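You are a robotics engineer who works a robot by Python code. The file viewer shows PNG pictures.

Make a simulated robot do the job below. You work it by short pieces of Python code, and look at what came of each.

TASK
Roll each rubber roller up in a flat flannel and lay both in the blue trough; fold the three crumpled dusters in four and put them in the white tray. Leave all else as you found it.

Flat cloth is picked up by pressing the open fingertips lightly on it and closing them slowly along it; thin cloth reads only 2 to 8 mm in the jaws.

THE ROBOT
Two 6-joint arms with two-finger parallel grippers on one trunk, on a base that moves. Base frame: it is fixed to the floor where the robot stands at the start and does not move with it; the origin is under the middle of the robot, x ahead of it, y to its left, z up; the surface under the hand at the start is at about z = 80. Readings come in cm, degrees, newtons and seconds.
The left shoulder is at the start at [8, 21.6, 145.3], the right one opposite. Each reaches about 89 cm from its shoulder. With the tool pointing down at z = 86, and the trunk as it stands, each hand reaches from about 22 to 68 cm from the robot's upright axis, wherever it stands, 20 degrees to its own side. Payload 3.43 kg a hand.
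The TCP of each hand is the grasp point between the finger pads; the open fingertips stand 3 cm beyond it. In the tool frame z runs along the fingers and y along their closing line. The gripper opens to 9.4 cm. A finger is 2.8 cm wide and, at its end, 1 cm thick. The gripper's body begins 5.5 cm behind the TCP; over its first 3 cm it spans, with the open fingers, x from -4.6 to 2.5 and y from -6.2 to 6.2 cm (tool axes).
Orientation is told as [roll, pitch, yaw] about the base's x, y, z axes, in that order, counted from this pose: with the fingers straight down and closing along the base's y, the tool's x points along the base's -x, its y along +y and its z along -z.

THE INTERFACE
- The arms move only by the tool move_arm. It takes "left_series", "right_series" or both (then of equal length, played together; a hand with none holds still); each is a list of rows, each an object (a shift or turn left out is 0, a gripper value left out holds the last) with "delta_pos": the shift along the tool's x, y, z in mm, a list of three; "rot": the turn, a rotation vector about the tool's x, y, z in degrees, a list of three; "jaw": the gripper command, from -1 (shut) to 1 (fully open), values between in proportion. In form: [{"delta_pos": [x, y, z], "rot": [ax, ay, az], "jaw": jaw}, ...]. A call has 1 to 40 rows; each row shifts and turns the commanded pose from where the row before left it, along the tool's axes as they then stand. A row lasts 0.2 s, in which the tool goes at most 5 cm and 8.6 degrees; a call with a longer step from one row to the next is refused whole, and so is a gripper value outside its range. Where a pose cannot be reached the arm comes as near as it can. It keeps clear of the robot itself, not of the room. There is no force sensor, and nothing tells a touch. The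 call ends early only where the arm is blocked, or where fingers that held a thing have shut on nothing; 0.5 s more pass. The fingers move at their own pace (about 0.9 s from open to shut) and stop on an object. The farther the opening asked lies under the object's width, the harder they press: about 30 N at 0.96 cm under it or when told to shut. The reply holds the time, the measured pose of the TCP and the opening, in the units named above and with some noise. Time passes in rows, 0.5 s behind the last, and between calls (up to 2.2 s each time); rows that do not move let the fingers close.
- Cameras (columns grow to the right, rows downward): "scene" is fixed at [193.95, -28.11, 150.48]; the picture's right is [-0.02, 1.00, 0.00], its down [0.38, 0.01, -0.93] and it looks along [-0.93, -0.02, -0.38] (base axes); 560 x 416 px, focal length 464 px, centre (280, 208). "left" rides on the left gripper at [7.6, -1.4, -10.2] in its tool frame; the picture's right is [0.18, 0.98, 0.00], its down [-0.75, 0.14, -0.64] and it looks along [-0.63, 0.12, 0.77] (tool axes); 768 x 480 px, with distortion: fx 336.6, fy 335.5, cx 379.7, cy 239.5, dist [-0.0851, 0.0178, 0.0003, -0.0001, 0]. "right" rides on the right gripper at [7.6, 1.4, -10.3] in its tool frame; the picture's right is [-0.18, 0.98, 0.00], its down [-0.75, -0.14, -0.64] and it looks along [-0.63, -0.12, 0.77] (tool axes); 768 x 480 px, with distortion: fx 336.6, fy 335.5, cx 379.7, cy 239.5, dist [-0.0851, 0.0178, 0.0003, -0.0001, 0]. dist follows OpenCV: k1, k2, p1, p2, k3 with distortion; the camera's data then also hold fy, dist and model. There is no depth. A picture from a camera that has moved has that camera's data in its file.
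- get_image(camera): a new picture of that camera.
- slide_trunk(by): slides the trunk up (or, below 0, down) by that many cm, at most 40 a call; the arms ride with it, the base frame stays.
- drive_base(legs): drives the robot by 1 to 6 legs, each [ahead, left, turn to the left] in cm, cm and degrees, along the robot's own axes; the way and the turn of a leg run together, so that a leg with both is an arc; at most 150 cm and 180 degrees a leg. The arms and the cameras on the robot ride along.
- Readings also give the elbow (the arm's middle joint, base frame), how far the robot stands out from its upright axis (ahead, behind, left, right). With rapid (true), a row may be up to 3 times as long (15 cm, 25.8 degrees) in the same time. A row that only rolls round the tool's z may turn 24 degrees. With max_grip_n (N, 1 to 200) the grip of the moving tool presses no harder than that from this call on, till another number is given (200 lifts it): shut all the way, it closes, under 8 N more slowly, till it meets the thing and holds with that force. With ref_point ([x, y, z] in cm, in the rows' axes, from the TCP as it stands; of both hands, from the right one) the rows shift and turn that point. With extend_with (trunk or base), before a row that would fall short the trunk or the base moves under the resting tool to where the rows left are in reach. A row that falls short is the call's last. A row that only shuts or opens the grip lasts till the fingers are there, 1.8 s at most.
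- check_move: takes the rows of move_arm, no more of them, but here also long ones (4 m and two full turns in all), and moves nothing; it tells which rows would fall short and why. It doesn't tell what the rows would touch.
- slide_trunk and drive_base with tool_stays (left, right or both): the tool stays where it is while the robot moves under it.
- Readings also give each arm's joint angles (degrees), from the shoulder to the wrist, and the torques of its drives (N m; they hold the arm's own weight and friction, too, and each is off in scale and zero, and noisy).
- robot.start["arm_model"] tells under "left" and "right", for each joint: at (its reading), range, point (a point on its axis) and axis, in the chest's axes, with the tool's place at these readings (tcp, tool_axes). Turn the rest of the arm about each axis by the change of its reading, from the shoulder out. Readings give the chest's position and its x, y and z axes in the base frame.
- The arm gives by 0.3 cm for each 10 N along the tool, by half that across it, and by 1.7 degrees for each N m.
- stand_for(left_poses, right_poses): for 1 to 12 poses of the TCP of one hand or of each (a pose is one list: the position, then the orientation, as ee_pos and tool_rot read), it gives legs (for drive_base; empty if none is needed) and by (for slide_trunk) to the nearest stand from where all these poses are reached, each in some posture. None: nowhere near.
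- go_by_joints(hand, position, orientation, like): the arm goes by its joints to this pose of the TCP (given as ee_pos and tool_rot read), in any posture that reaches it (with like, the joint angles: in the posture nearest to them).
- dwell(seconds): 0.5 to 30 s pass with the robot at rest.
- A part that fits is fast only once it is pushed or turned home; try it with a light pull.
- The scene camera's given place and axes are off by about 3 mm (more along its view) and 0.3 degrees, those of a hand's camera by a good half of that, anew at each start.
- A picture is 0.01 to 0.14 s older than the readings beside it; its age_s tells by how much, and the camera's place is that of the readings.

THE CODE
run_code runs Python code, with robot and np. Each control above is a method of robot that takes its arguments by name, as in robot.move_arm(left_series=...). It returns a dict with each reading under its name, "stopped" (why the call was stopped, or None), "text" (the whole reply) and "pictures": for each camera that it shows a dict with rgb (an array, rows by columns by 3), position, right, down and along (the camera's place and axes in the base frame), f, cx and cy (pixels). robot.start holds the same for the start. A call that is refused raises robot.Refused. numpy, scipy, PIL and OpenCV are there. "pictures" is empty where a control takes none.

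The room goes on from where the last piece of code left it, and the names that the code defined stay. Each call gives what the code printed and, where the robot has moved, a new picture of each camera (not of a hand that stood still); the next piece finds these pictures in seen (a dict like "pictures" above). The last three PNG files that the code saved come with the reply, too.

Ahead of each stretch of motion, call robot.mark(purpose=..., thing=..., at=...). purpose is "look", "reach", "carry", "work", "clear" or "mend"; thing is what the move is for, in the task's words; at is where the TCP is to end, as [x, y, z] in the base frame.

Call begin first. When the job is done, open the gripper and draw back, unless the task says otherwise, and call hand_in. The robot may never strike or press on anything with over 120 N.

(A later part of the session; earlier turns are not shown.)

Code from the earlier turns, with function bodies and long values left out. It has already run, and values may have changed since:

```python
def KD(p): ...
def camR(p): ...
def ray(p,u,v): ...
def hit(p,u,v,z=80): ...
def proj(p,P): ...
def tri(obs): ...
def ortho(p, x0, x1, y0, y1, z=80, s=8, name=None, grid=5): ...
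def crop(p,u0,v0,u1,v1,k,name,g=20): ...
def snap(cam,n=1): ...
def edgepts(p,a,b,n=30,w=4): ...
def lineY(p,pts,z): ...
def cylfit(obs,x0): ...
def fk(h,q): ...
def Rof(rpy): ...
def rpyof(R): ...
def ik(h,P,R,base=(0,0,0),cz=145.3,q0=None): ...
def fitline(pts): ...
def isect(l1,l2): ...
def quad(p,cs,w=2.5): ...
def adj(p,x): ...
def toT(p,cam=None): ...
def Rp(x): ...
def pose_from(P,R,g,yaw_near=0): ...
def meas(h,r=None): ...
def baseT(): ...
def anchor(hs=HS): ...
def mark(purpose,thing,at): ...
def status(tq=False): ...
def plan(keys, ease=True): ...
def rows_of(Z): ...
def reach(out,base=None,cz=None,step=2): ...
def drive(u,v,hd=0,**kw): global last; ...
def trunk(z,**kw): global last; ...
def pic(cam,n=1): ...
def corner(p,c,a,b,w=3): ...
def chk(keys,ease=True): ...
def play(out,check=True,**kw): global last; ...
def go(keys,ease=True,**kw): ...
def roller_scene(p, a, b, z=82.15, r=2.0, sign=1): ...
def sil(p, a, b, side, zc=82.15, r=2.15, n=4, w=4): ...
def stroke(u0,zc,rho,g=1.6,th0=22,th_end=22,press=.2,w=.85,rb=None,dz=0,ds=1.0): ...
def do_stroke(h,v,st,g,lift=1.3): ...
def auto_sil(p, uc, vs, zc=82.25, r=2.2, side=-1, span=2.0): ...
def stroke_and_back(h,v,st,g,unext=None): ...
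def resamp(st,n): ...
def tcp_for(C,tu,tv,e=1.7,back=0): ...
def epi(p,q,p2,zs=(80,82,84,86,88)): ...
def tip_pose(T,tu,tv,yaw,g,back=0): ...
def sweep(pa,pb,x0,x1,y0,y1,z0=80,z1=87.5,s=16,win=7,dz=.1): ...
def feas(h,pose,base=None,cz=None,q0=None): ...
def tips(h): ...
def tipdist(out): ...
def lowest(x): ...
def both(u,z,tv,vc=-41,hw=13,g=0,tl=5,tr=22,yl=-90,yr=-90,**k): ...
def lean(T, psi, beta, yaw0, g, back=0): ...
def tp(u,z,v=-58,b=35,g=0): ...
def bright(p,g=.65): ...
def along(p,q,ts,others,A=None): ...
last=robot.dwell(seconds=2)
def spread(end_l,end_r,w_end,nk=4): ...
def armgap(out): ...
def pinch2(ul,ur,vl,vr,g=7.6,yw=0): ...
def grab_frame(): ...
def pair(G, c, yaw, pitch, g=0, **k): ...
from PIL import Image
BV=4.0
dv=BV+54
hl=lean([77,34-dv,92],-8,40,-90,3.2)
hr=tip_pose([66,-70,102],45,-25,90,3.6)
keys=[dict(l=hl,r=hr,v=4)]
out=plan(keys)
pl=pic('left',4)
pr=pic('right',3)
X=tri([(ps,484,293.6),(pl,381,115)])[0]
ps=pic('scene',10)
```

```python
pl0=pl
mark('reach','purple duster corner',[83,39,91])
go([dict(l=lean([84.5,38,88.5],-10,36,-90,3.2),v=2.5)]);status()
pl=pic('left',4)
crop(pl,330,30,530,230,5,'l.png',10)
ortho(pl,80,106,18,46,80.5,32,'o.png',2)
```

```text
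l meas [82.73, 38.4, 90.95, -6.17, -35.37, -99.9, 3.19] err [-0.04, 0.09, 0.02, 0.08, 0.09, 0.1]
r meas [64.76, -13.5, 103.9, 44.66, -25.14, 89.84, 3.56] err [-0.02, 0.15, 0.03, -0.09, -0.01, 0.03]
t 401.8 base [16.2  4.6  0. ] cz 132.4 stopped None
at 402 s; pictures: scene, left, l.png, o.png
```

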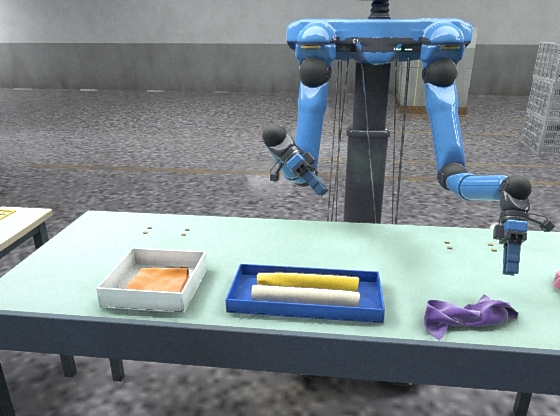

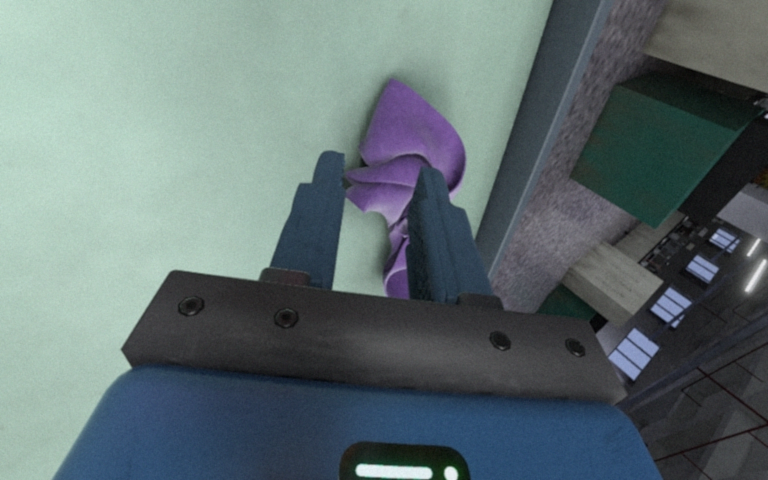

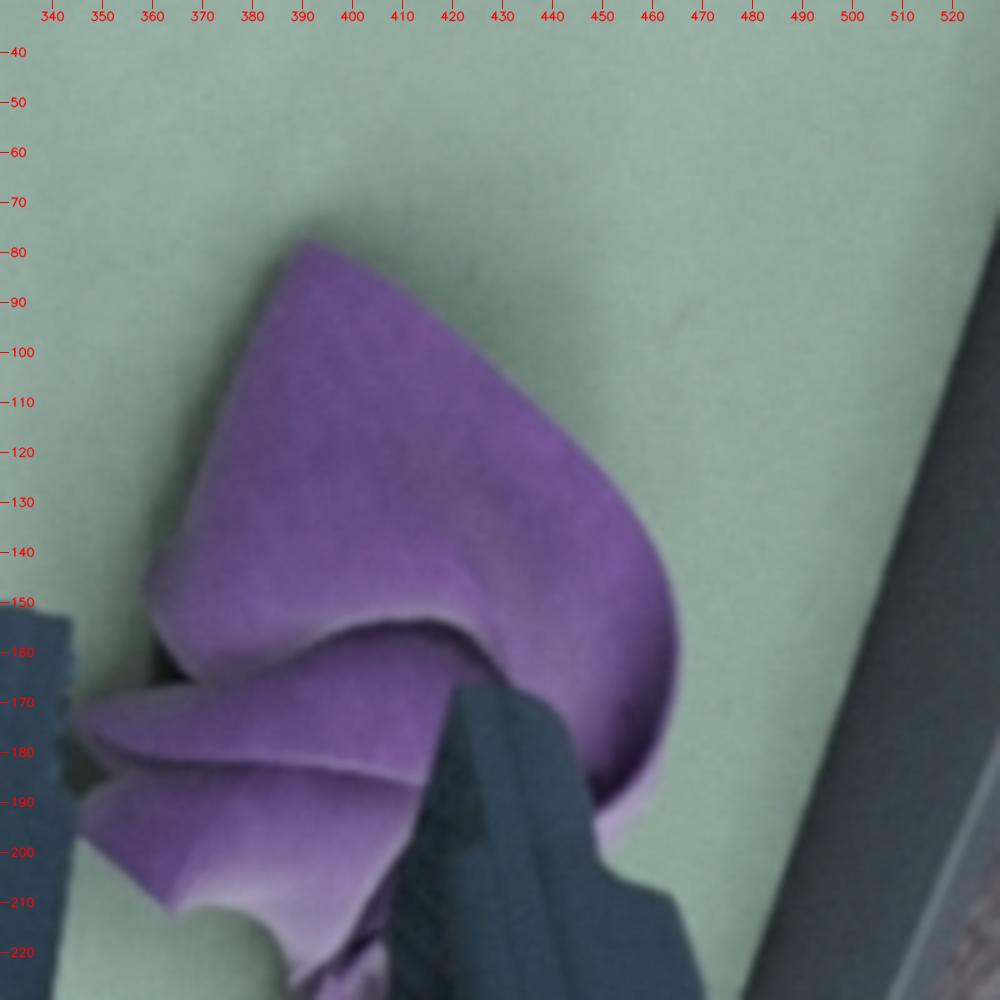

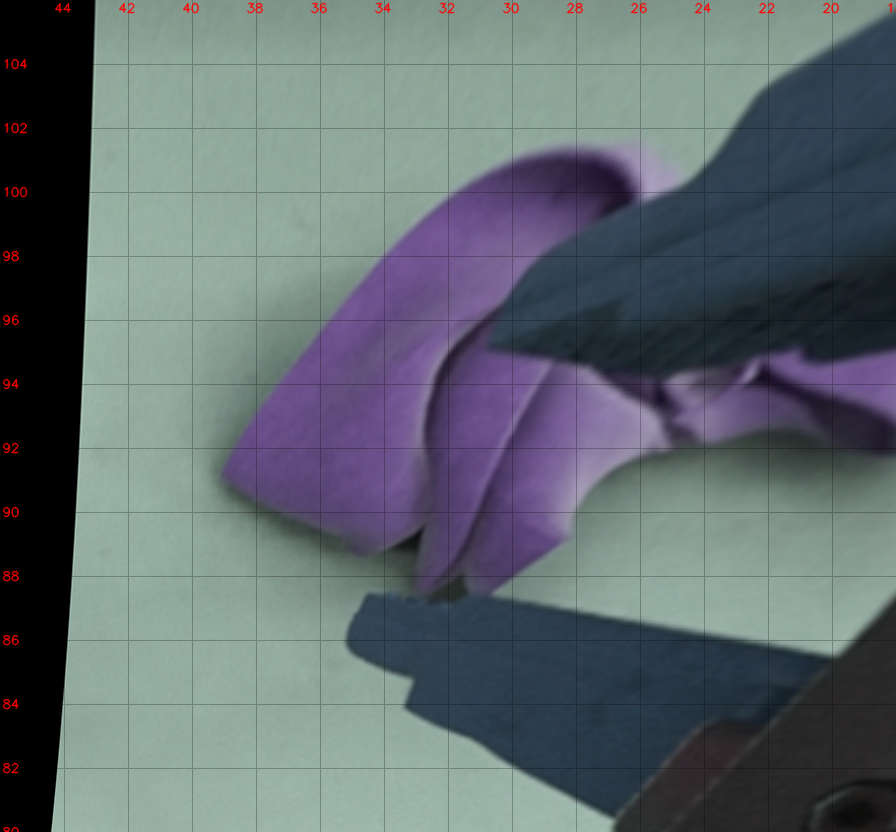

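```python
print(tri([(pl,391,77),(ps,517.5,312.5)]),tri([(pl,391,77),(ps,516,319)]))
print(tri([(pl,359,147),(pl0,400,62)]),tri([(pl,345,174),(pl0,387,88)]),tri([(pl,364,212),(pl0,401,125),(pr,365.5,122.5)]),tri([(pl,345,196),(pl0,381,115),(pr,367,103)]))
for q in ((391,77),(410,87),(430,106),(376,105)):
    print(q);along(pl,q,np.arange(21,27,1.),[ps,pl0])
crop(ps,495,295,525,325,30,'s.png',5)
b=dict(ps);b['rgb']=(255*(ps['rgb']/255.)**.5).astype(np.uint8);crop(b,495,295,525,325,30,'s.png',5)
crop(pl0,400,0,480,70,12,'l0.png',10)
crop(pl,360,60,450,150,10,'l.png',10)
```

```text
(array([91.  , 39.31, 80.75]), [0.08, 0.08]) (array([92.02, 38.79, 79.48]), [0.13, 0.13])
(array([88.82, 34.51, 80.29]), [0.01, 0.01]) (array([87.57, 32.65, 80.37]), [0.02, 0.02]) (array([87.18, 30.96, 83.34]), [0.27, 0.38, 0.24]) (array([87.63, 30.21, 80.02]), [0.11, 0.14, 0.07])
(391, 77)
21.0 [89.3 40.2 82.8] None [520. 302.] [441. -14.]
22.0 [89.9 39.8 82.1] None [519. 306.] [438. -10.]
23.0 [90.5 39.5 81.3] None [518. 309.] [435.  -7.]
24.0 [91.1 39.2 80.6] None [517. 313.] [432.  -4.]
25.0 [91.7 38.8 79.9] None [515. 317.] [430.  -1.]
26.0 [92.3 38.5 79.1] None [514. 320.] [428.   1.]
(410, 87)
21.0 [90.1 39.7 83.7] None [520. 301.] [456.  -4.]
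22.0 [90.7 39.4 83. ] None [519. 304.] [453.  -1.]
23.0 [91.4 39.  82.3] None [518. 308.] [451.   3.]
24.0 [92.  38.7 81.6] None [517. 312.] [448.   6.]
25.0 [92.6 38.3 80.9] None [515. 315.] [446.   8.]
26.0 [93.2 38.  80.2] None [514. 319.] [444.  11.]
(430, 106)
21.0 [90.8 38.9 84.8] None [518. 298.] [473.  13.]
22.0 [91.5 38.5 84.2] None [517. 302.] [470.  17.]
23.0 [92.1 38.1 83.5] None [516. 305.] [467.  20.]
24.0 [92.8 37.7 82.9] None [515. 309.] [465.  23.]
25.0 [93.4 37.3 82.2] None [513. 313.] [463.  26.]
26.0 [94.1 36.9 81.6] None [512. 316.] [461.  29.]
(376, 105)
21.0 [88.4 38.7 82.8] None [513. 300.] [427.  11.]
22.0 [88.9 38.3 82.1] None [511. 303.] [424.  15.]
23.0 [89.4 37.9 81.3] None [510. 307.] [421.  18.]
24.0 [90.  37.5 80.6] None [508. 310.] [418.  21.]
25.0 [90.5 37.1 79.8] None [507. 314.] [416.  24.]
26.0 [91.  36.7 79.1] None [505. 317.] [414.  27.]
at 402 s; pictures: s.png, l0.png, l.png
```

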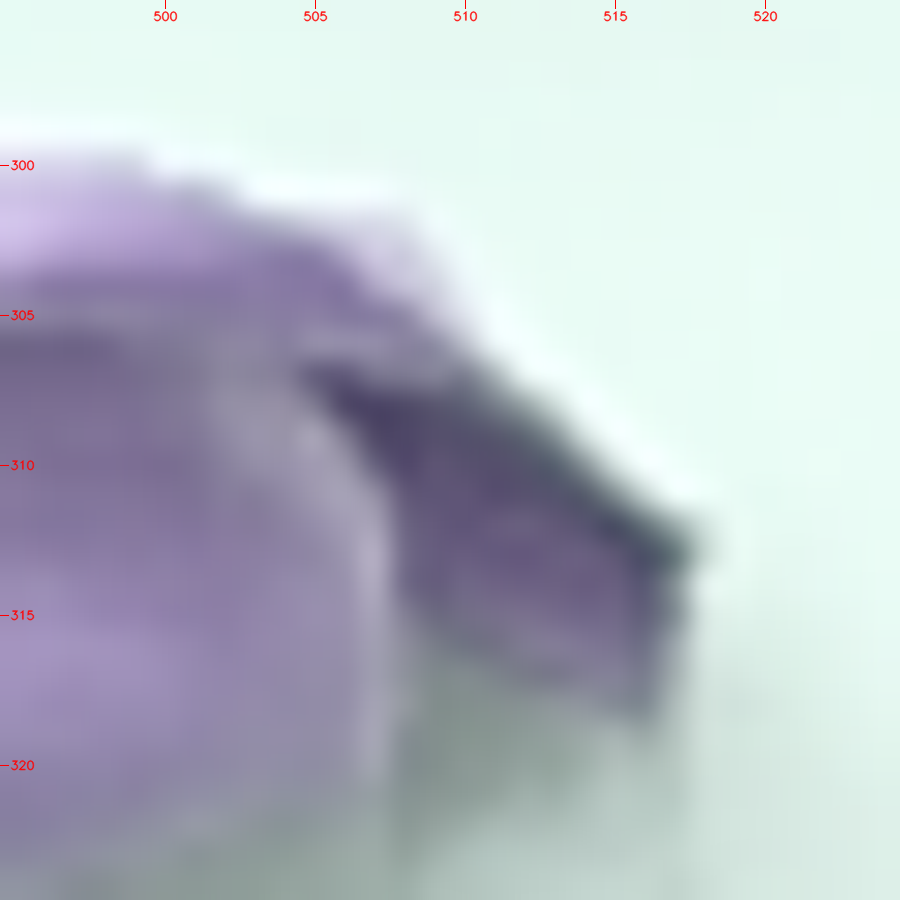

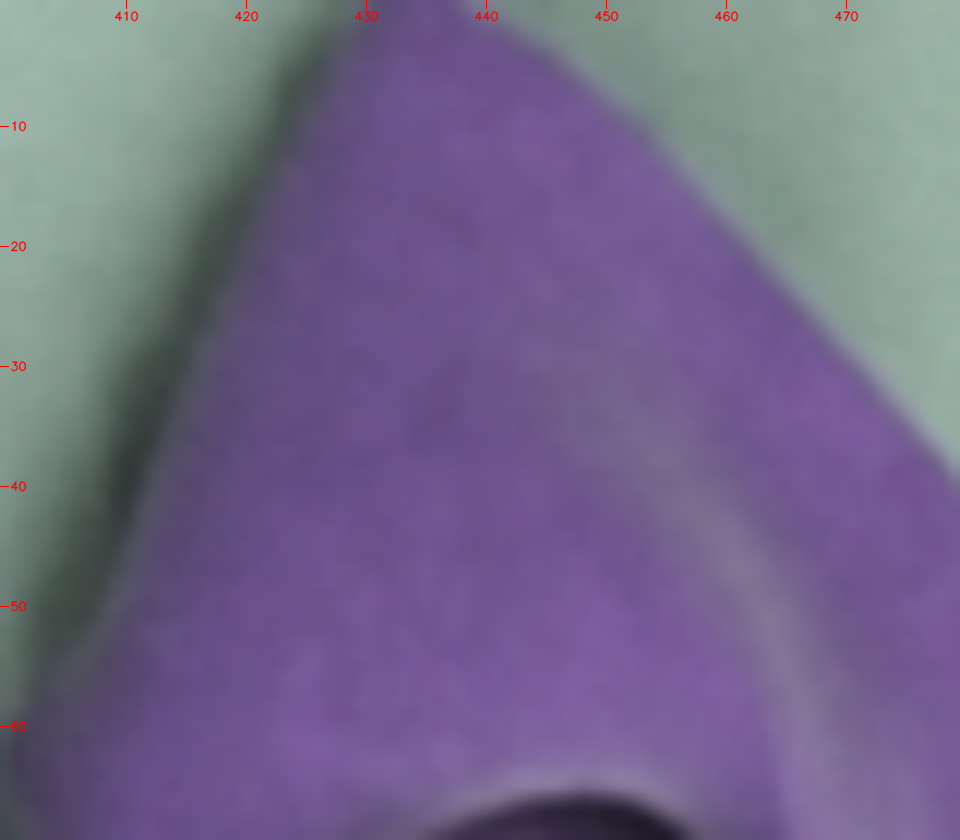

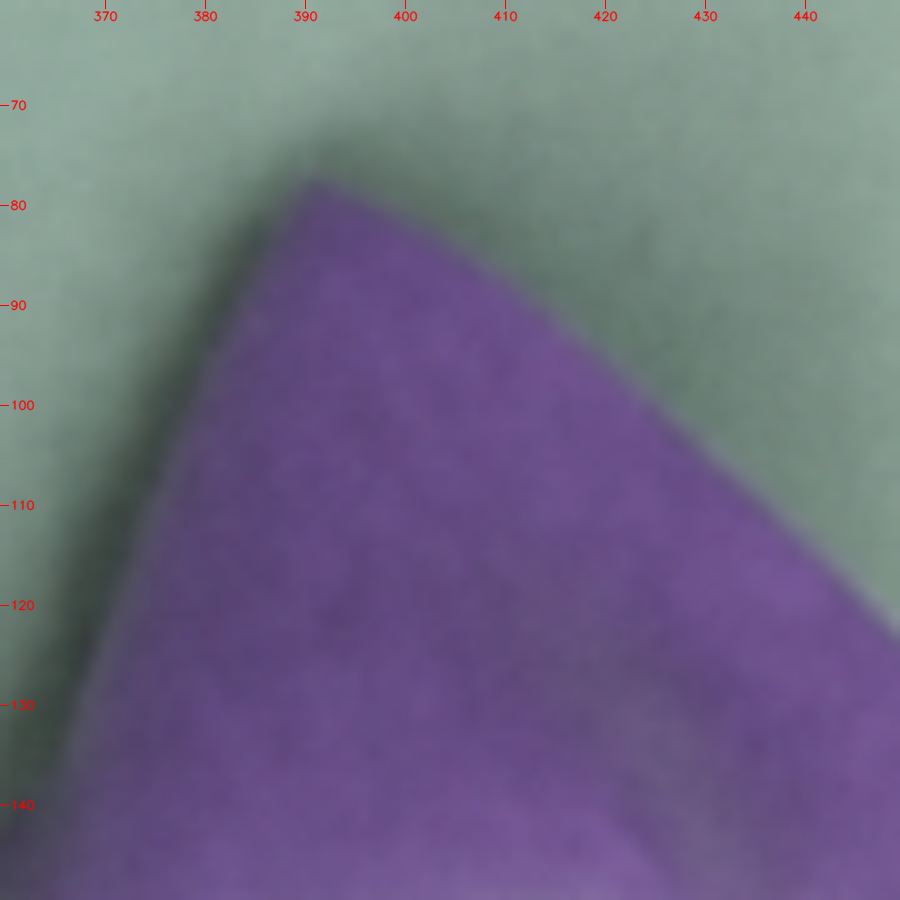

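```python
print(hit(ps,516,319,80.05))
T=np.array([93.25,37.3,80.95])
for b in (24,28,32,36):
    x=np.array(lean(T,-38,b,0,3.6));print(b,feas('left',x),lowest(x))
```

```text
[92.92435655 38.52154882 80.05      ]
24 (False, array([ 15.2,  58.5,   0. ,  12.5,  22.3, -55.3, -63. ])) (80.38, 87.64)
28 (False, array([ 16.3,  57.8,   0. ,  12.5,  27.1, -54. , -66.8])) (80.29, 86.62)
32 (False, array([ 17.4,  57. ,   0. ,  12.5,  32.2, -52.9, -70.9])) (80.21, 85.56)
36 (False, array([ 18.5,  56.1,   0. ,  12.5,  37.5, -51.9, -75.3])) (80.13, 84.49)
at 402 s; pictures: none, as the robot has not moved
```

```python
for cz in (132,126,120,114):
    for psi in (-38,-25,-15):
        print(cz,psi,[(b,feas('left',np.array(lean(T,psi,b,0,3.6)),(16.2,4.6,0),cz)[0],round(feas('left',np.array(lean(T,psi,b,0,3.6)),(16.2,4.6,0),cz)[1][3])) for b in (20,26,32,38)])
print(last['text'][-1500:])
```

```text
132 -38 [(20, False, 12), (26, False, 12), (32, False, 12), (38, False, 12)]
132 -25 [(20, False, 12), (26, False, 12), (32, True, 29), (38, True, 36)]
132 -15 [(20, False, 12), (26, True, 29), (32, True, 39), (38, True, 45)]
126 -38 [(20, False, 12), (26, True, 28), (32, True, 35), (38, True, 39)]
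126 -25 [(20, True, 31), (26, True, 42), (32, True, 48), (38, True, 52)]
126 -15 [(20, True, 37), (26, True, 47), (32, True, 54), (38, True, 59)]
120 -38 [(20, True, 36), (26, True, 44), (32, True, 48), (38, True, 52)]
120 -25 [(20, True, 45), (26, True, 53), (32, True, 58), (38, True, 62)]
120 -15 [(20, True, 49), (26, True, 57), (32, True, 63), (38, True, 68)]
114 -38 [(20, True, 45), (26, True, 51), (32, True, 56), (38, True, 59)]
114 -25 [(20, True, 52), (26, True, 59), (32, True, 64), (38, True, 69)]
114 -15 [(20, True, 55), (26, True, 63), (32, True, 69), (38, True, 74)]
t: 401.8
left_ee_pos: [86.13, 29.99, 90.95]
left_tool_rot: [35.9, 0.0, -105.6]
left_finger_gap: 3.19
left_joint angles: [17.1, 23.1, 0.0, 86.3, 15.8, -77.1, -116.1]
left_joint torques: [-1.05, 9.9, 0.36, 10.81, 0.23, 1.1, 0.1]
left_elbow: [44.0, 27.1, 100.5]
right_ee_pos: [63.1, -19.87, 103.9]
right_tool_rot: [-31.3, -42.9, 96.7]
right_finger_gap: 3.56
right_joint angles: [17.7, 8.7, 0.0, 125.9, 54.0, -109.2, -76.8]
right_joint torques: [-0.33, 9.88, 0.33, 6.37, 0.59, 0.6, -0.15]
right_elbow: [30.8, -23.0, 97.1]
left joints allow a turn about the tool's z of: [50.0, -280.0]
trunk travel left (down, up): [-65.5, 18.5]
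robot x, y, heading: [16.77, 2.92, -5.9]
stands out: [71.0, 38.0, 45.0, 38.0]
chest position: [16.6, 2.92, 132.35]
chest axes: [[0.9951, -0.0991, 0.0001], [0.0991, 0.9951, 0.0], [-0.0001, 0.0, 1.0]]
at 402 s; pictures: none, as the robot has not moved
```

```python
T=np.array([93.7,36.9,81.0]);PS,BE=-26,34
keys=[dict(l=lean(T+[-3.2,1.5,6.2],PS,BE,-25,4),v=2.5),dict(l=lean(T,PS,BE,0,4,back=4.2),v=2)]
print([lowest(x) for x in plan(keys)['left']])
mark('reach','purple duster edge',lean(T,PS,BE,0,4)[:3])
go(keys);status()
pl1=pl;pl=pic('left',3);ps=pic('scene',3)
crop(pl,270,40,510,260,4,'l.png',10);crop(ps,470,260,545,335,12,'s.png',5)
print(proj(pl,T),proj(pl,[91,39.3,80.75]),proj(pl,[93,37.6,82.7]))
```

```text
[(86.97, 91.73), (86.78, 91.56), (86.58, 91.41), (86.39, 91.31), (86.23, 91.28), (86.1, 91.31), (86.0, 91.39), (85.9, 91.38), (85.78, 91.0), (85.41, 90.43), (84.76, 89.66), (84.11, 88.96), (83.7, 88.56)]
l meas [90.03, 38.8, 86.87, -15.17, -30.65, -25.89, 4.08] err [-0.05, 0.14, -0.1, -0.27, -0.09, 0.11]
r meas [64.79, -13.5, 103.9, 44.67, -25.02, 89.88, 3.56] err [0.01, 0.15, 0.03, -0.08, 0.11, 0.07]
t 404.9 base [16.3  4.6  0. ] cz 132.3 stopped None
[377.32669906 144.10911388] [410.06236808 103.31136998] [382.62463865 164.44561584]
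at 405 s; pictures: scene, left, l.png, s.png
```

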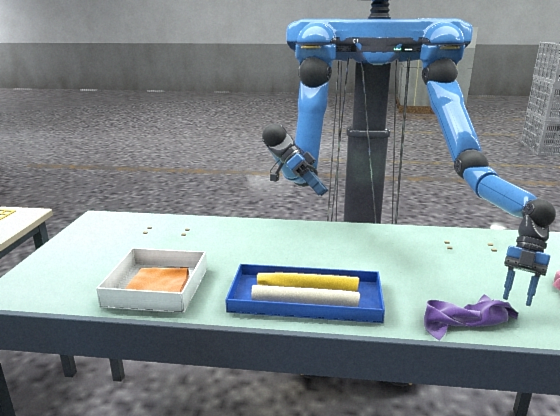

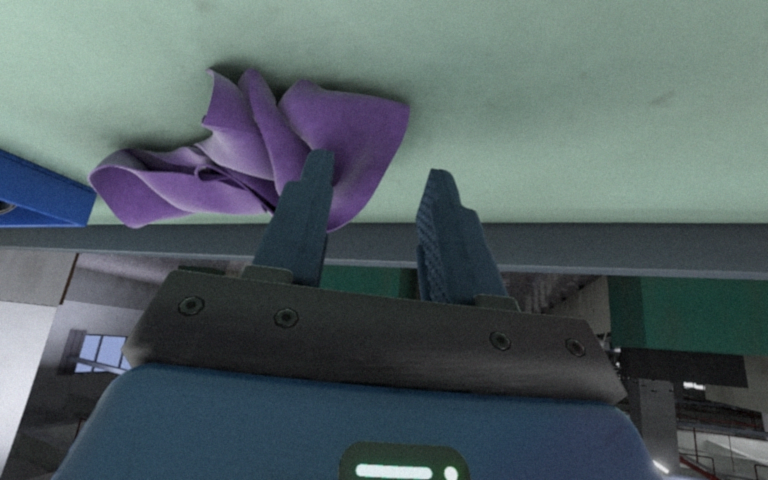

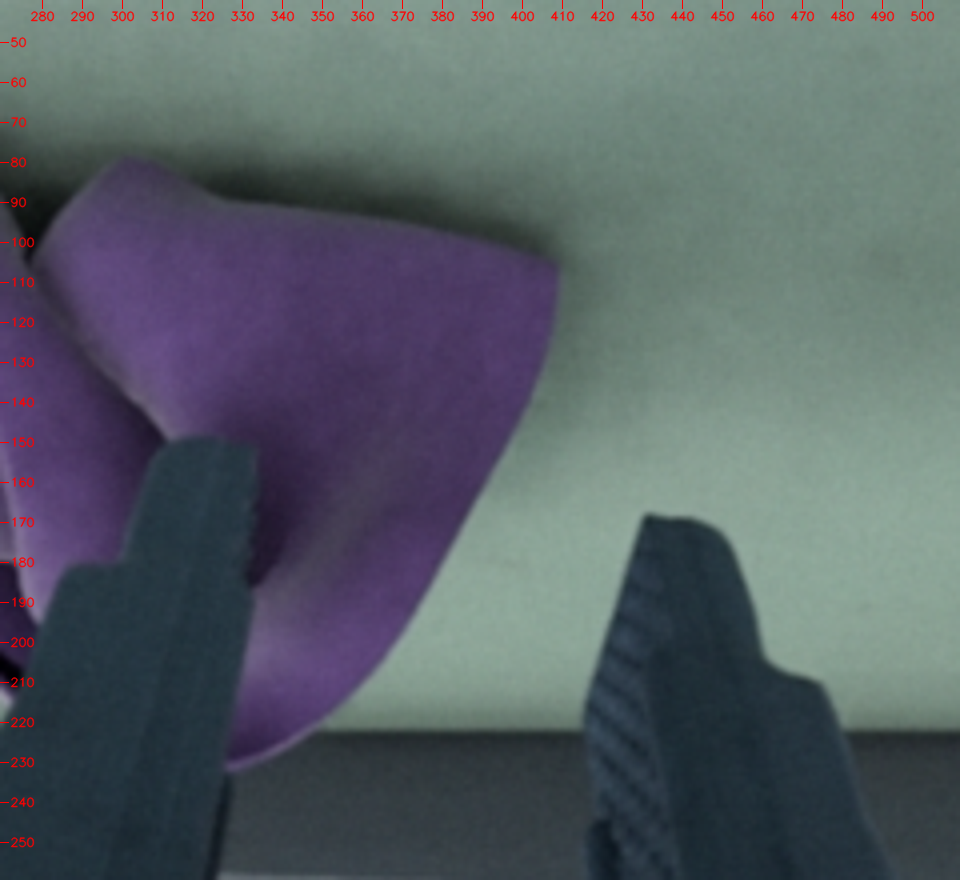

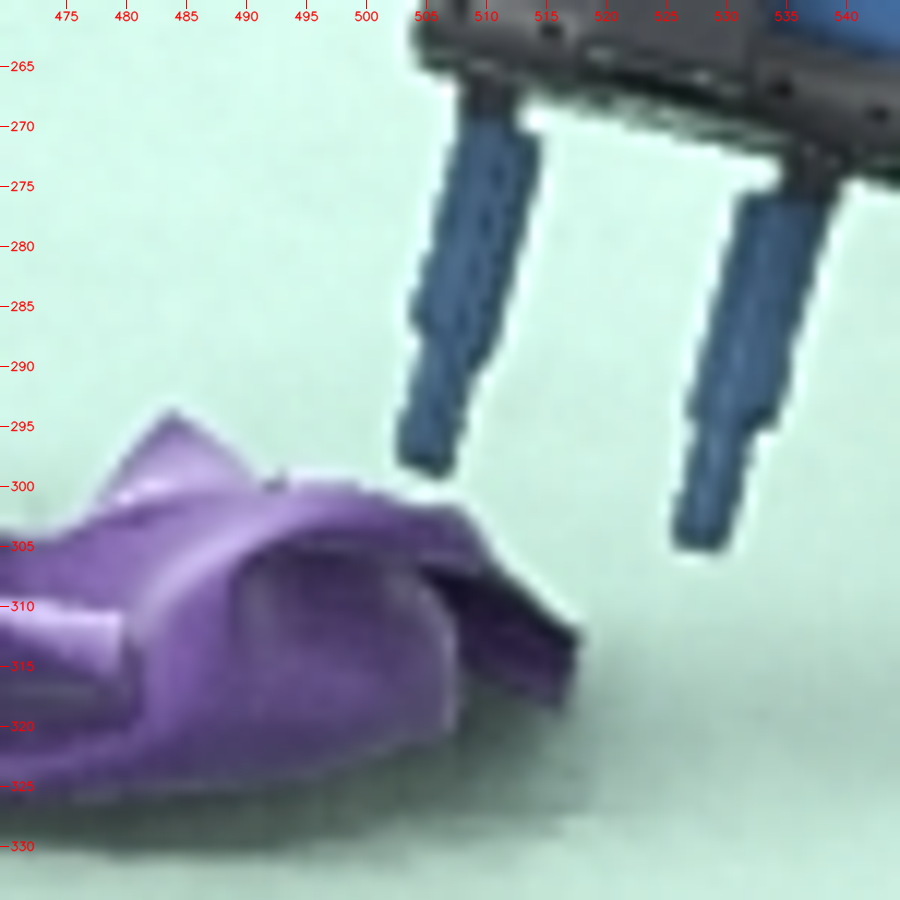

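```python
T=np.array([93.65,37.05,80.95])
go([dict(l=lean(T,PS,BE,0,4),v=1.3)]);status(True)
p1=pic('left');crop(p1,270,60,510,280,4,'a.png',10)
```

```text
l meas [92.16, 37.92, 83.46, -15.22, -30.74, -25.89, 4.08] err [0.02, 0.14, 0.02, -0.31, -0.18, 0.11] tq [-1.43, 12.75, 0.3, 9.46, 0.27, 0.4, 0.07]
r meas [64.78, -13.51, 103.89, 44.66, -25.14, 89.84, 3.56] err [-0.0, 0.14, 0.02, -0.09, -0.01, 0.03] tq [-0.38, 9.63, 0.29, 6.34, 0.6, 0.6, -0.15]
t 406.2 base [16.2  4.5  0. ] cz 132.4 stopped None
at 406 s; pictures: scene, left, a.png
```

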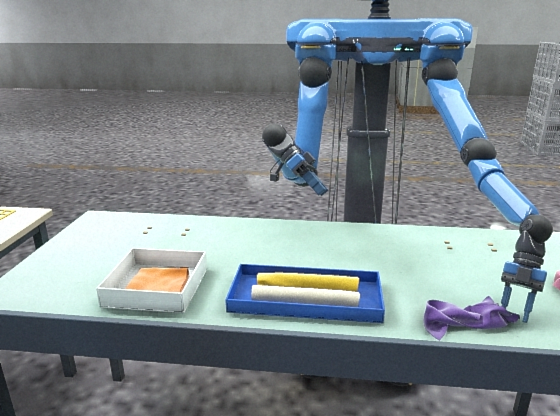

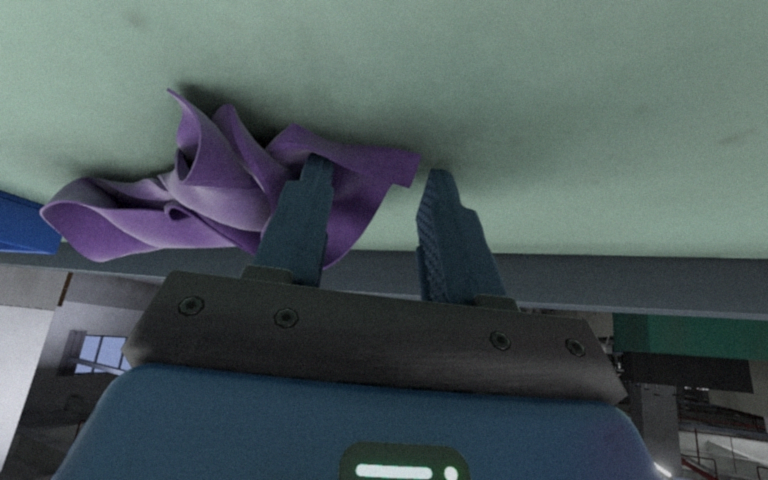

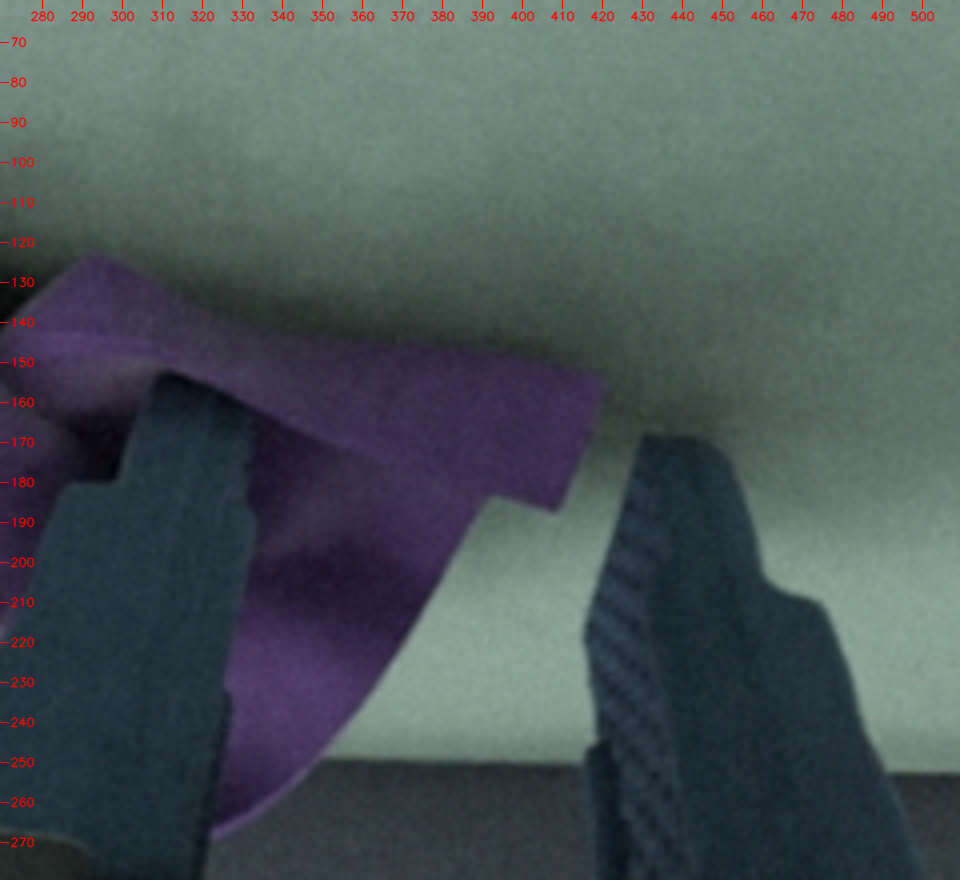

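```python
T2=T-1.1*np.array([.44,.9,0])
go([dict(l=lean(T2,PS,BE,0,0),n=6),dict(l=lean(T2+[-.15,0,.15],PS,BE,0,0),n=1)],ease=False);status()
mark('carry','purple duster',[88,34,92])
go([dict(l=lean(T2+[-.4,0,1],PS,BE,0,0),n=2),dict(l=lean(T2+[-3,-1,9],PS,BE,0,0),v=2.5)]);status()
p1=pic('left');crop(p1,200,0,560,300,3,'a.png');ps=pic('scene',2);crop(ps,420,240,560,345,8,'s.png')
```

```text
l meas [91.48, 36.91, 83.52, -15.08, -30.7, -25.86, 0.32] err [-0.03, 0.11, -0.07, -0.17, -0.14, 0.14]
r meas [64.8, -13.5, 103.88, 44.67, -25.02, 89.88, 3.56] err [0.01, 0.15, 0.01, -0.08, 0.11, 0.07]
t 407.8 base [16.3  4.6  0. ] cz 132.3 stopped None
l meas [88.62, 35.92, 92.38, -15.13, -30.67, -25.96, 0.32] err [-0.04, 0.12, -0.06, -0.22, -0.11, 0.04]
r meas [64.79, -13.51, 103.89, 44.67, -25.02, 89.88, 3.56] err [0.01, 0.14, 0.02, -0.08, 0.11, 0.07]
t 409.3 base [16.3  4.6  0. ] cz 132.3 stopped None
at 410 s; pictures: scene, left, a.png, s.png
```

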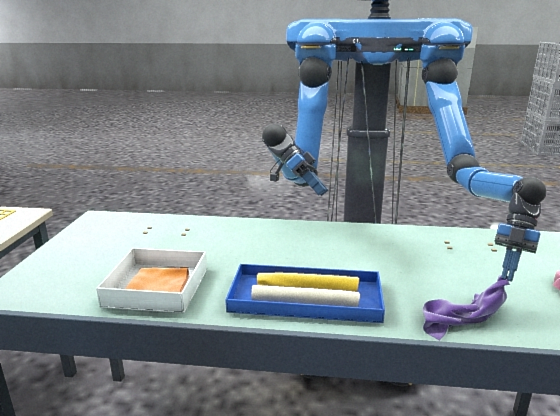

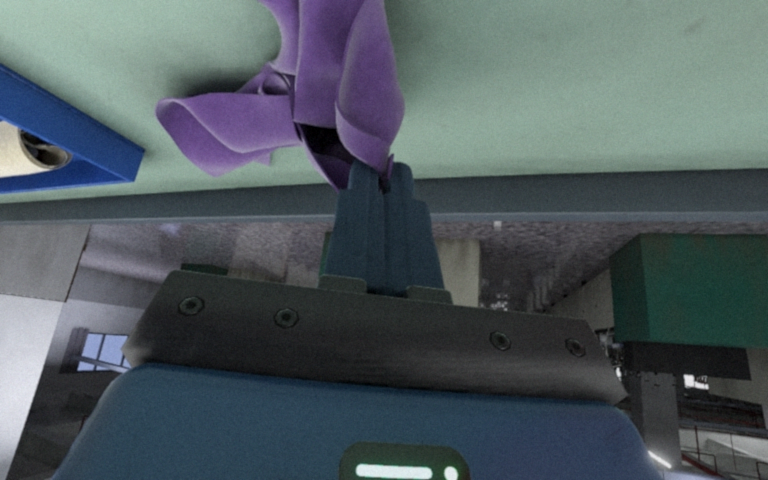

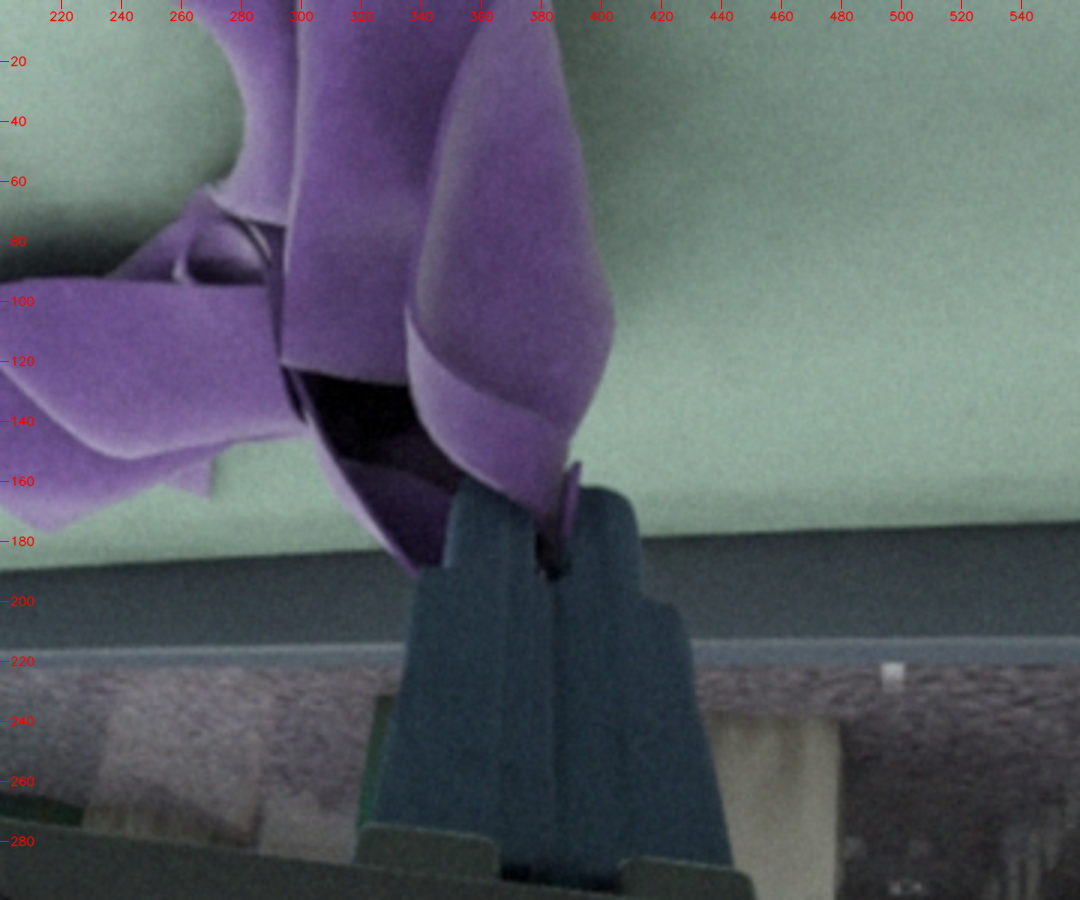

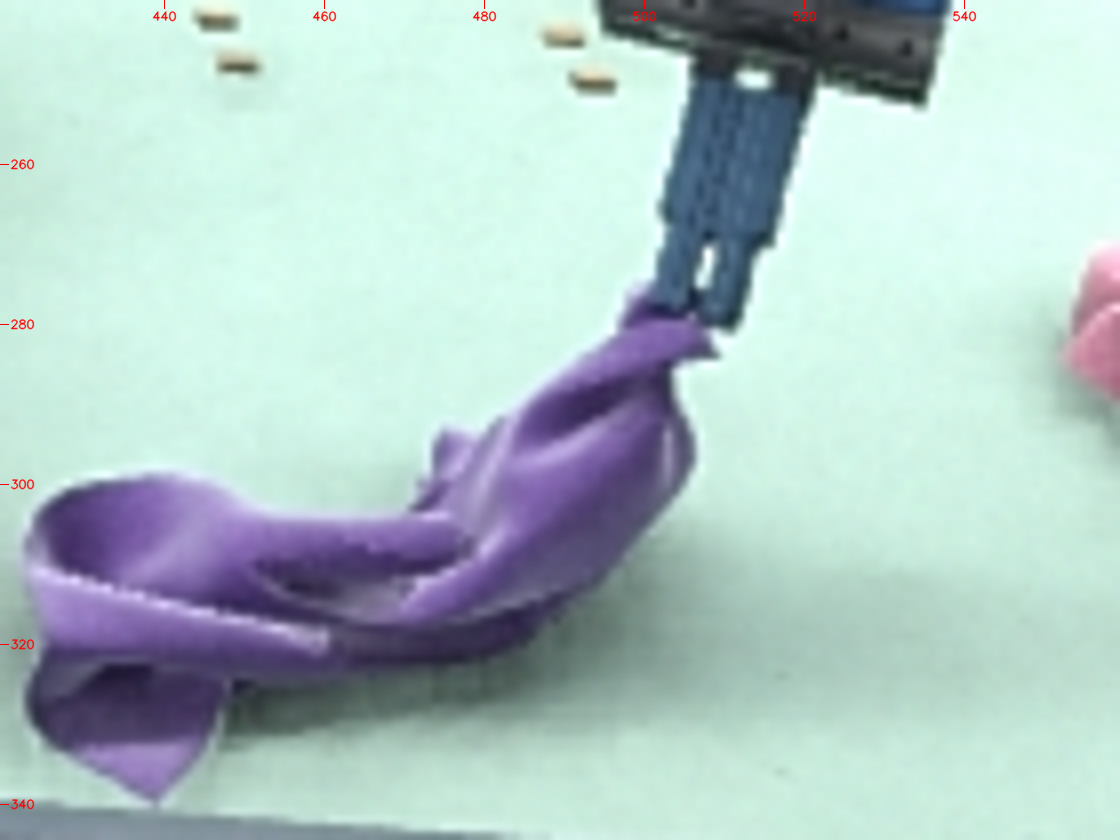

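```python
mark('carry','purple duster',[65.5,12,128])
trunk(145.3)
keys=[dict(l=tip_pose([82,27,116],-8,-46,-50,0),v=3.5),dict(l=tip_pose([68,12,127],-10,-55,-90,0),r=tip_pose([64,-10,102],72,-22,90,3.6),v=3.5)]
out=plan(keys);print(armgap(out),lowest(out['right'][-1]));go(keys)
last=robot.dwell(seconds=1.5);status()
pr=pic('right');ps=pic('scene');crop(ps,340,90,480,280,5,'s.png',10);Image.fromarray(pr['rgb']).save('r.png')
```

```text
[33.1, 33.1, 33.1, 33.1, 29.9, 29.0, 30.5, 30.3] (99.91, 94.35)
l meas [65.6, 12.39, 128.74, -9.72, -54.78, -89.75, 0.3] err [0.05, -0.06, 0.06, 0.28, 0.22, 0.25]
r meas [63.19, -12.9, 102.92, 71.96, -22.44, 89.84, 3.56] err [0.04, -0.12, 0.16, -0.04, -0.44, -0.16]
t 417.9 base [16.3  4.6  0. ] cz 145.3 stopped None
at 418 s; pictures: scene, right, left, s.png, r.png
```

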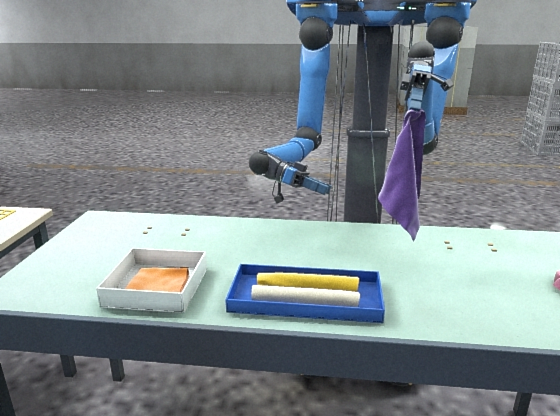

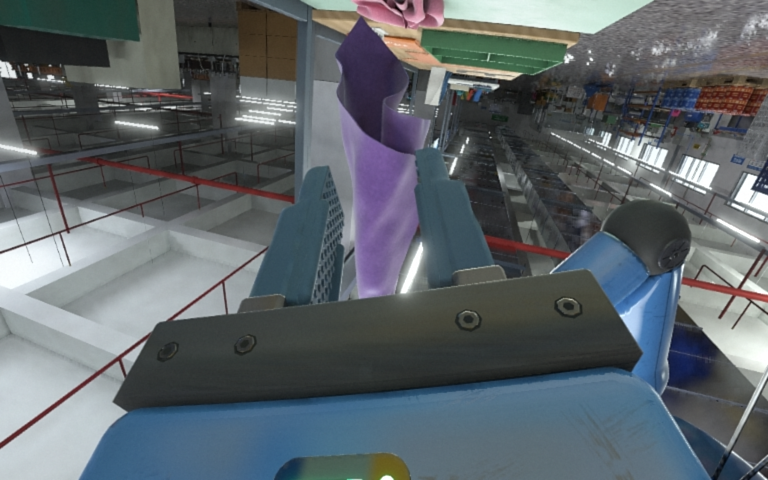

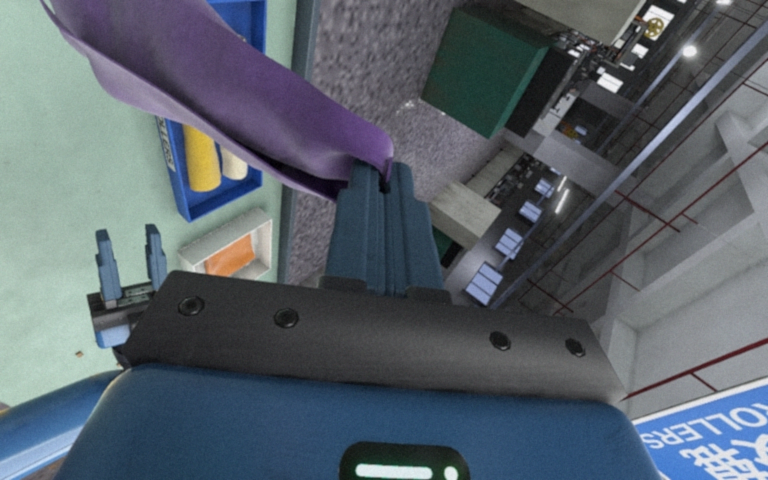

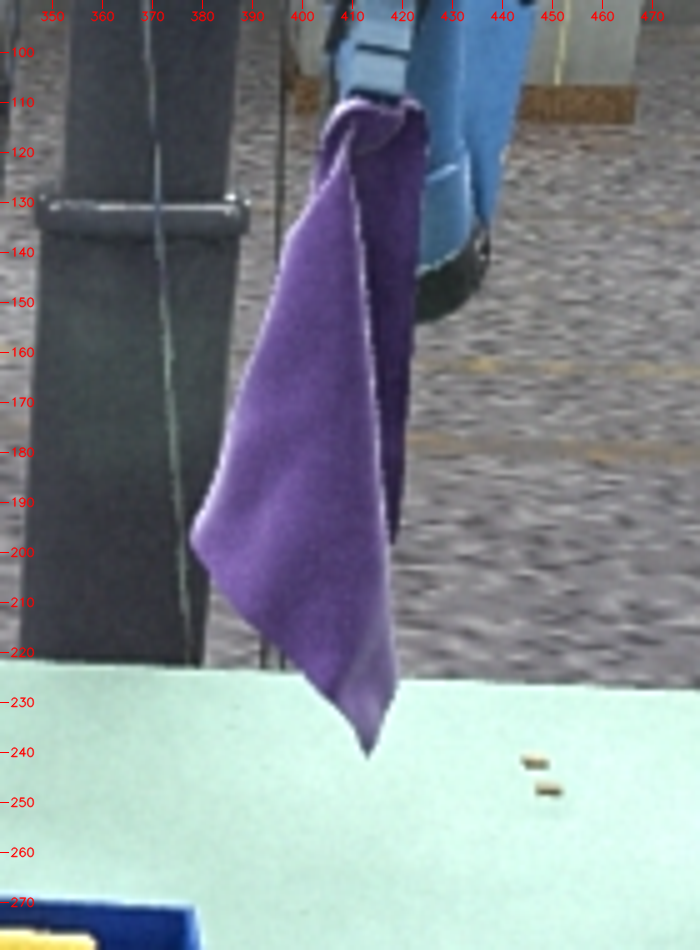

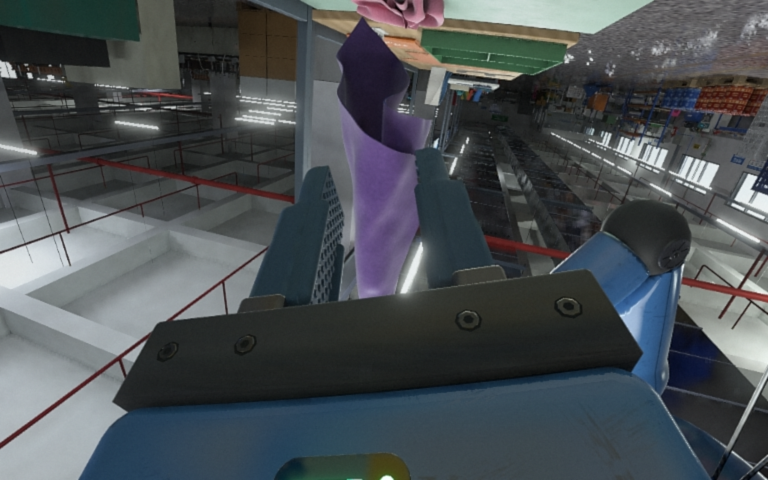

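```python
pl=pic('left',2);pr=pic('right');ps=pic('scene',2)
crop(bright(pl),270,80,430,230,6,'l.png',10);crop(bright(pr),320,10,450,190,6,'r.png',10);crop(bright(ps),390,95,440,150,16,'s.png',5)
print(last['t'] if 't' in last else '')
```

```text
417.9
at 418 s; pictures: l.png, r.png, s.png
```

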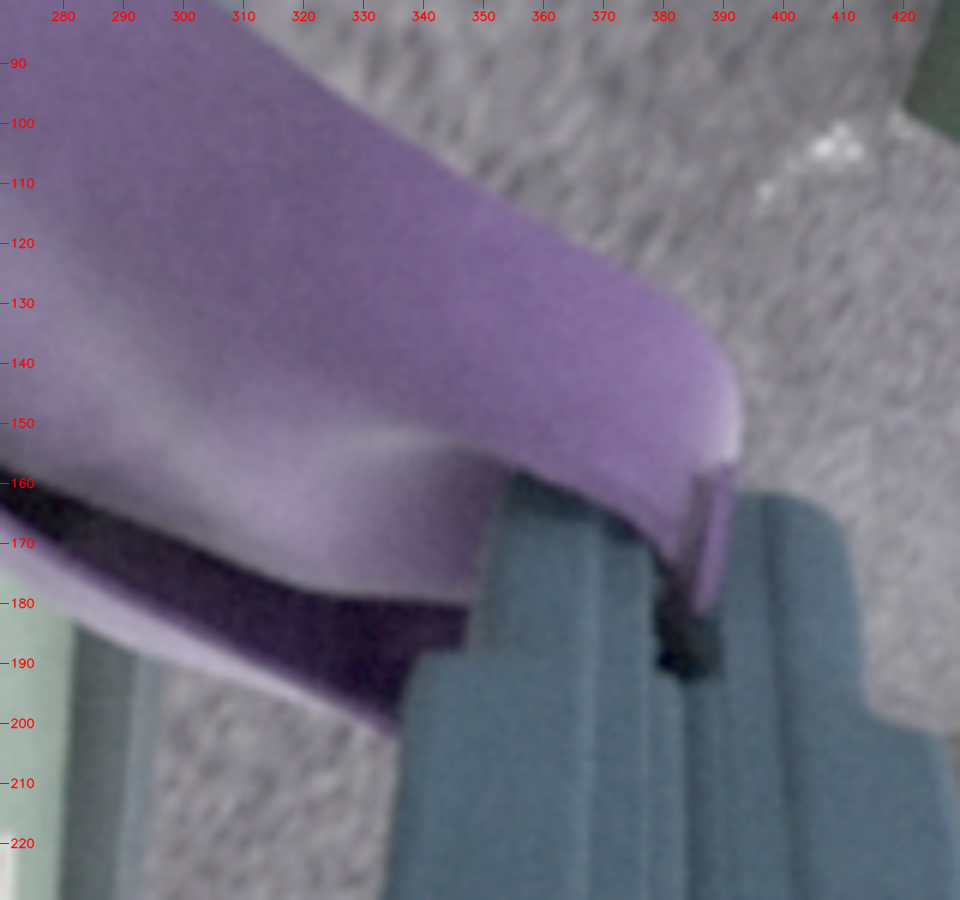

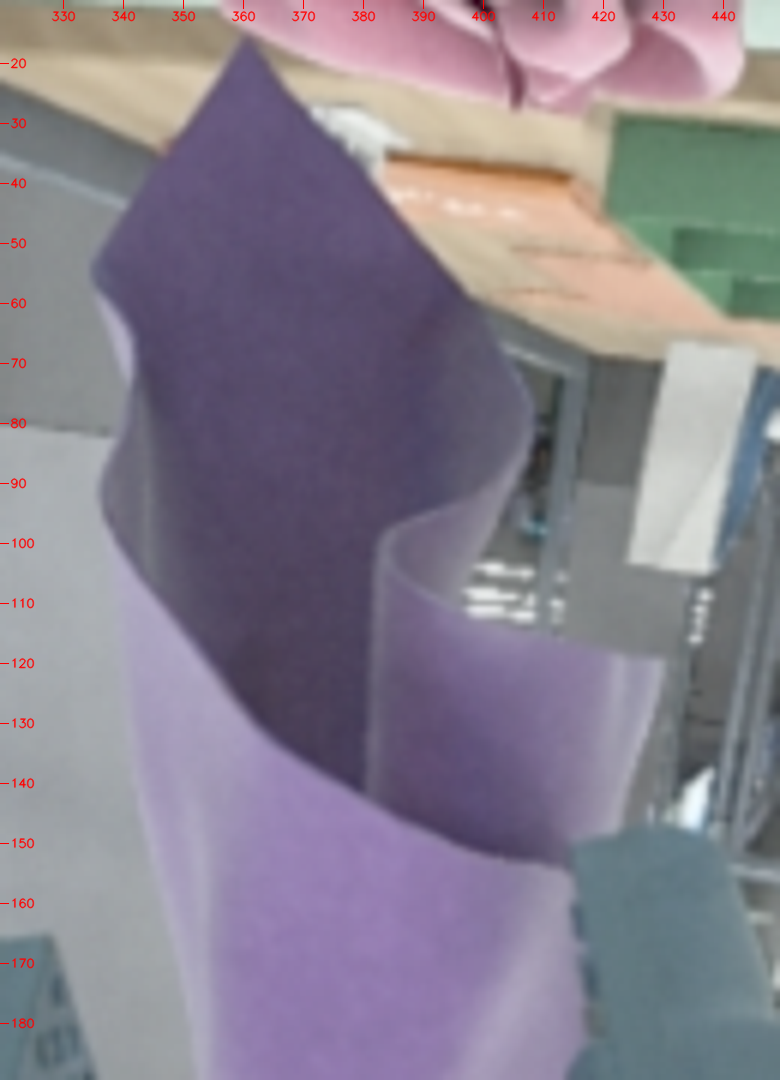

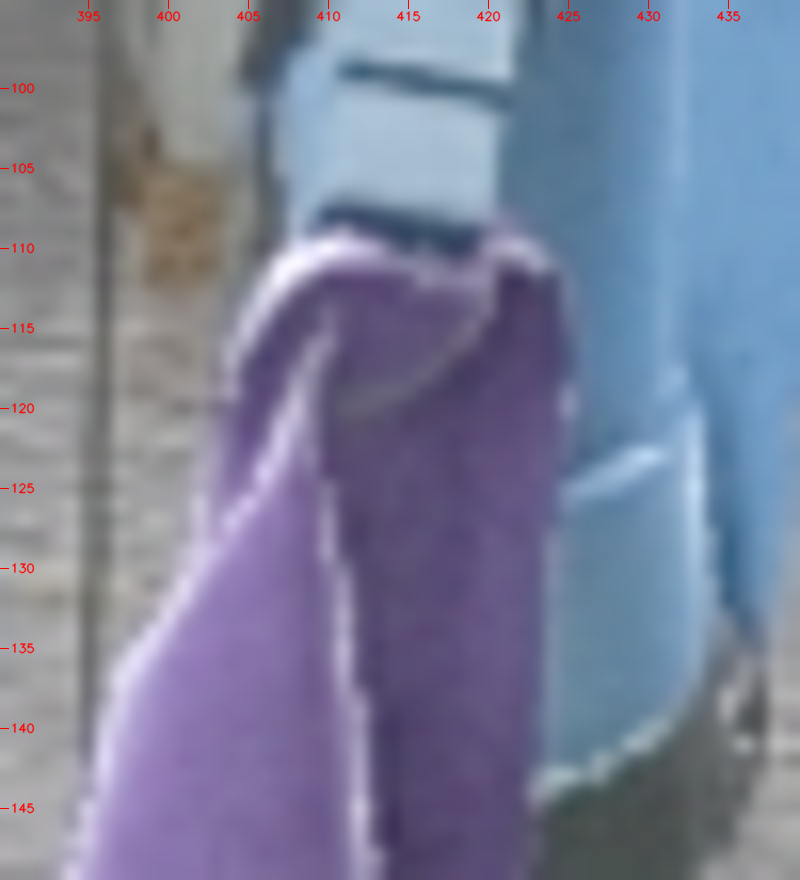

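```python
print(tri([(ps,413.2,241),(pr,361,15)]),tri([(ps,419,198),(pr,430,119)]))
along(ps,(377.7,197.5),np.arange(134,150,1.5),[pr,pl],tips('left'))
crop(bright(pl),0,0,300,200,4,'l.png',20);crop(bright(ps),365,150,430,245,10,'s.png',5);crop(bright(pr),330,100,480,300,5,'r.png',10)
```

```text
(array([74.42, 14.69, 91.31]), [0.09, 0.09]) (array([ 65.6 ,  16.59, 101.14]), [0.06, 0.06])
134.0 [ 71.8   4.1 103.2] 25.4 [339. 142.] [176.  92.]
135.5 [ 70.4   4.2 102.7] 25.6 [354. 138.] [157.  91.]
137.0 [ 69.    4.3 102.2] 26.0 [370. 135.] [138.  91.]
138.5 [ 67.6   4.5 101.6] 26.5 [387. 131.] [117.  91.]
140.0 [ 66.2   4.6 101.1] 27.0 [404. 126.] [96. 90.]
141.5 [ 64.9   4.8 100.6] 27.6 [421. 122.] [73. 90.]
143.0 [ 63.5   4.9 100. ] 28.2 [439. 118.] [48. 89.]
144.5 [62.1  5.  99.5] 29.0 [457. 114.] [22. 88.]
146.0 [60.7  5.2 99. ] 29.8 [476. 110.] [-6. 88.]
147.5 [59.3  5.3 98.4] 30.6 [494. 105.] [-37.  86.]
149.0 [57.9  5.5 97.9] 31.5 [514. 101.] [-72.  84.]
at 418 s; pictures: l.png, s.png, r.png
```

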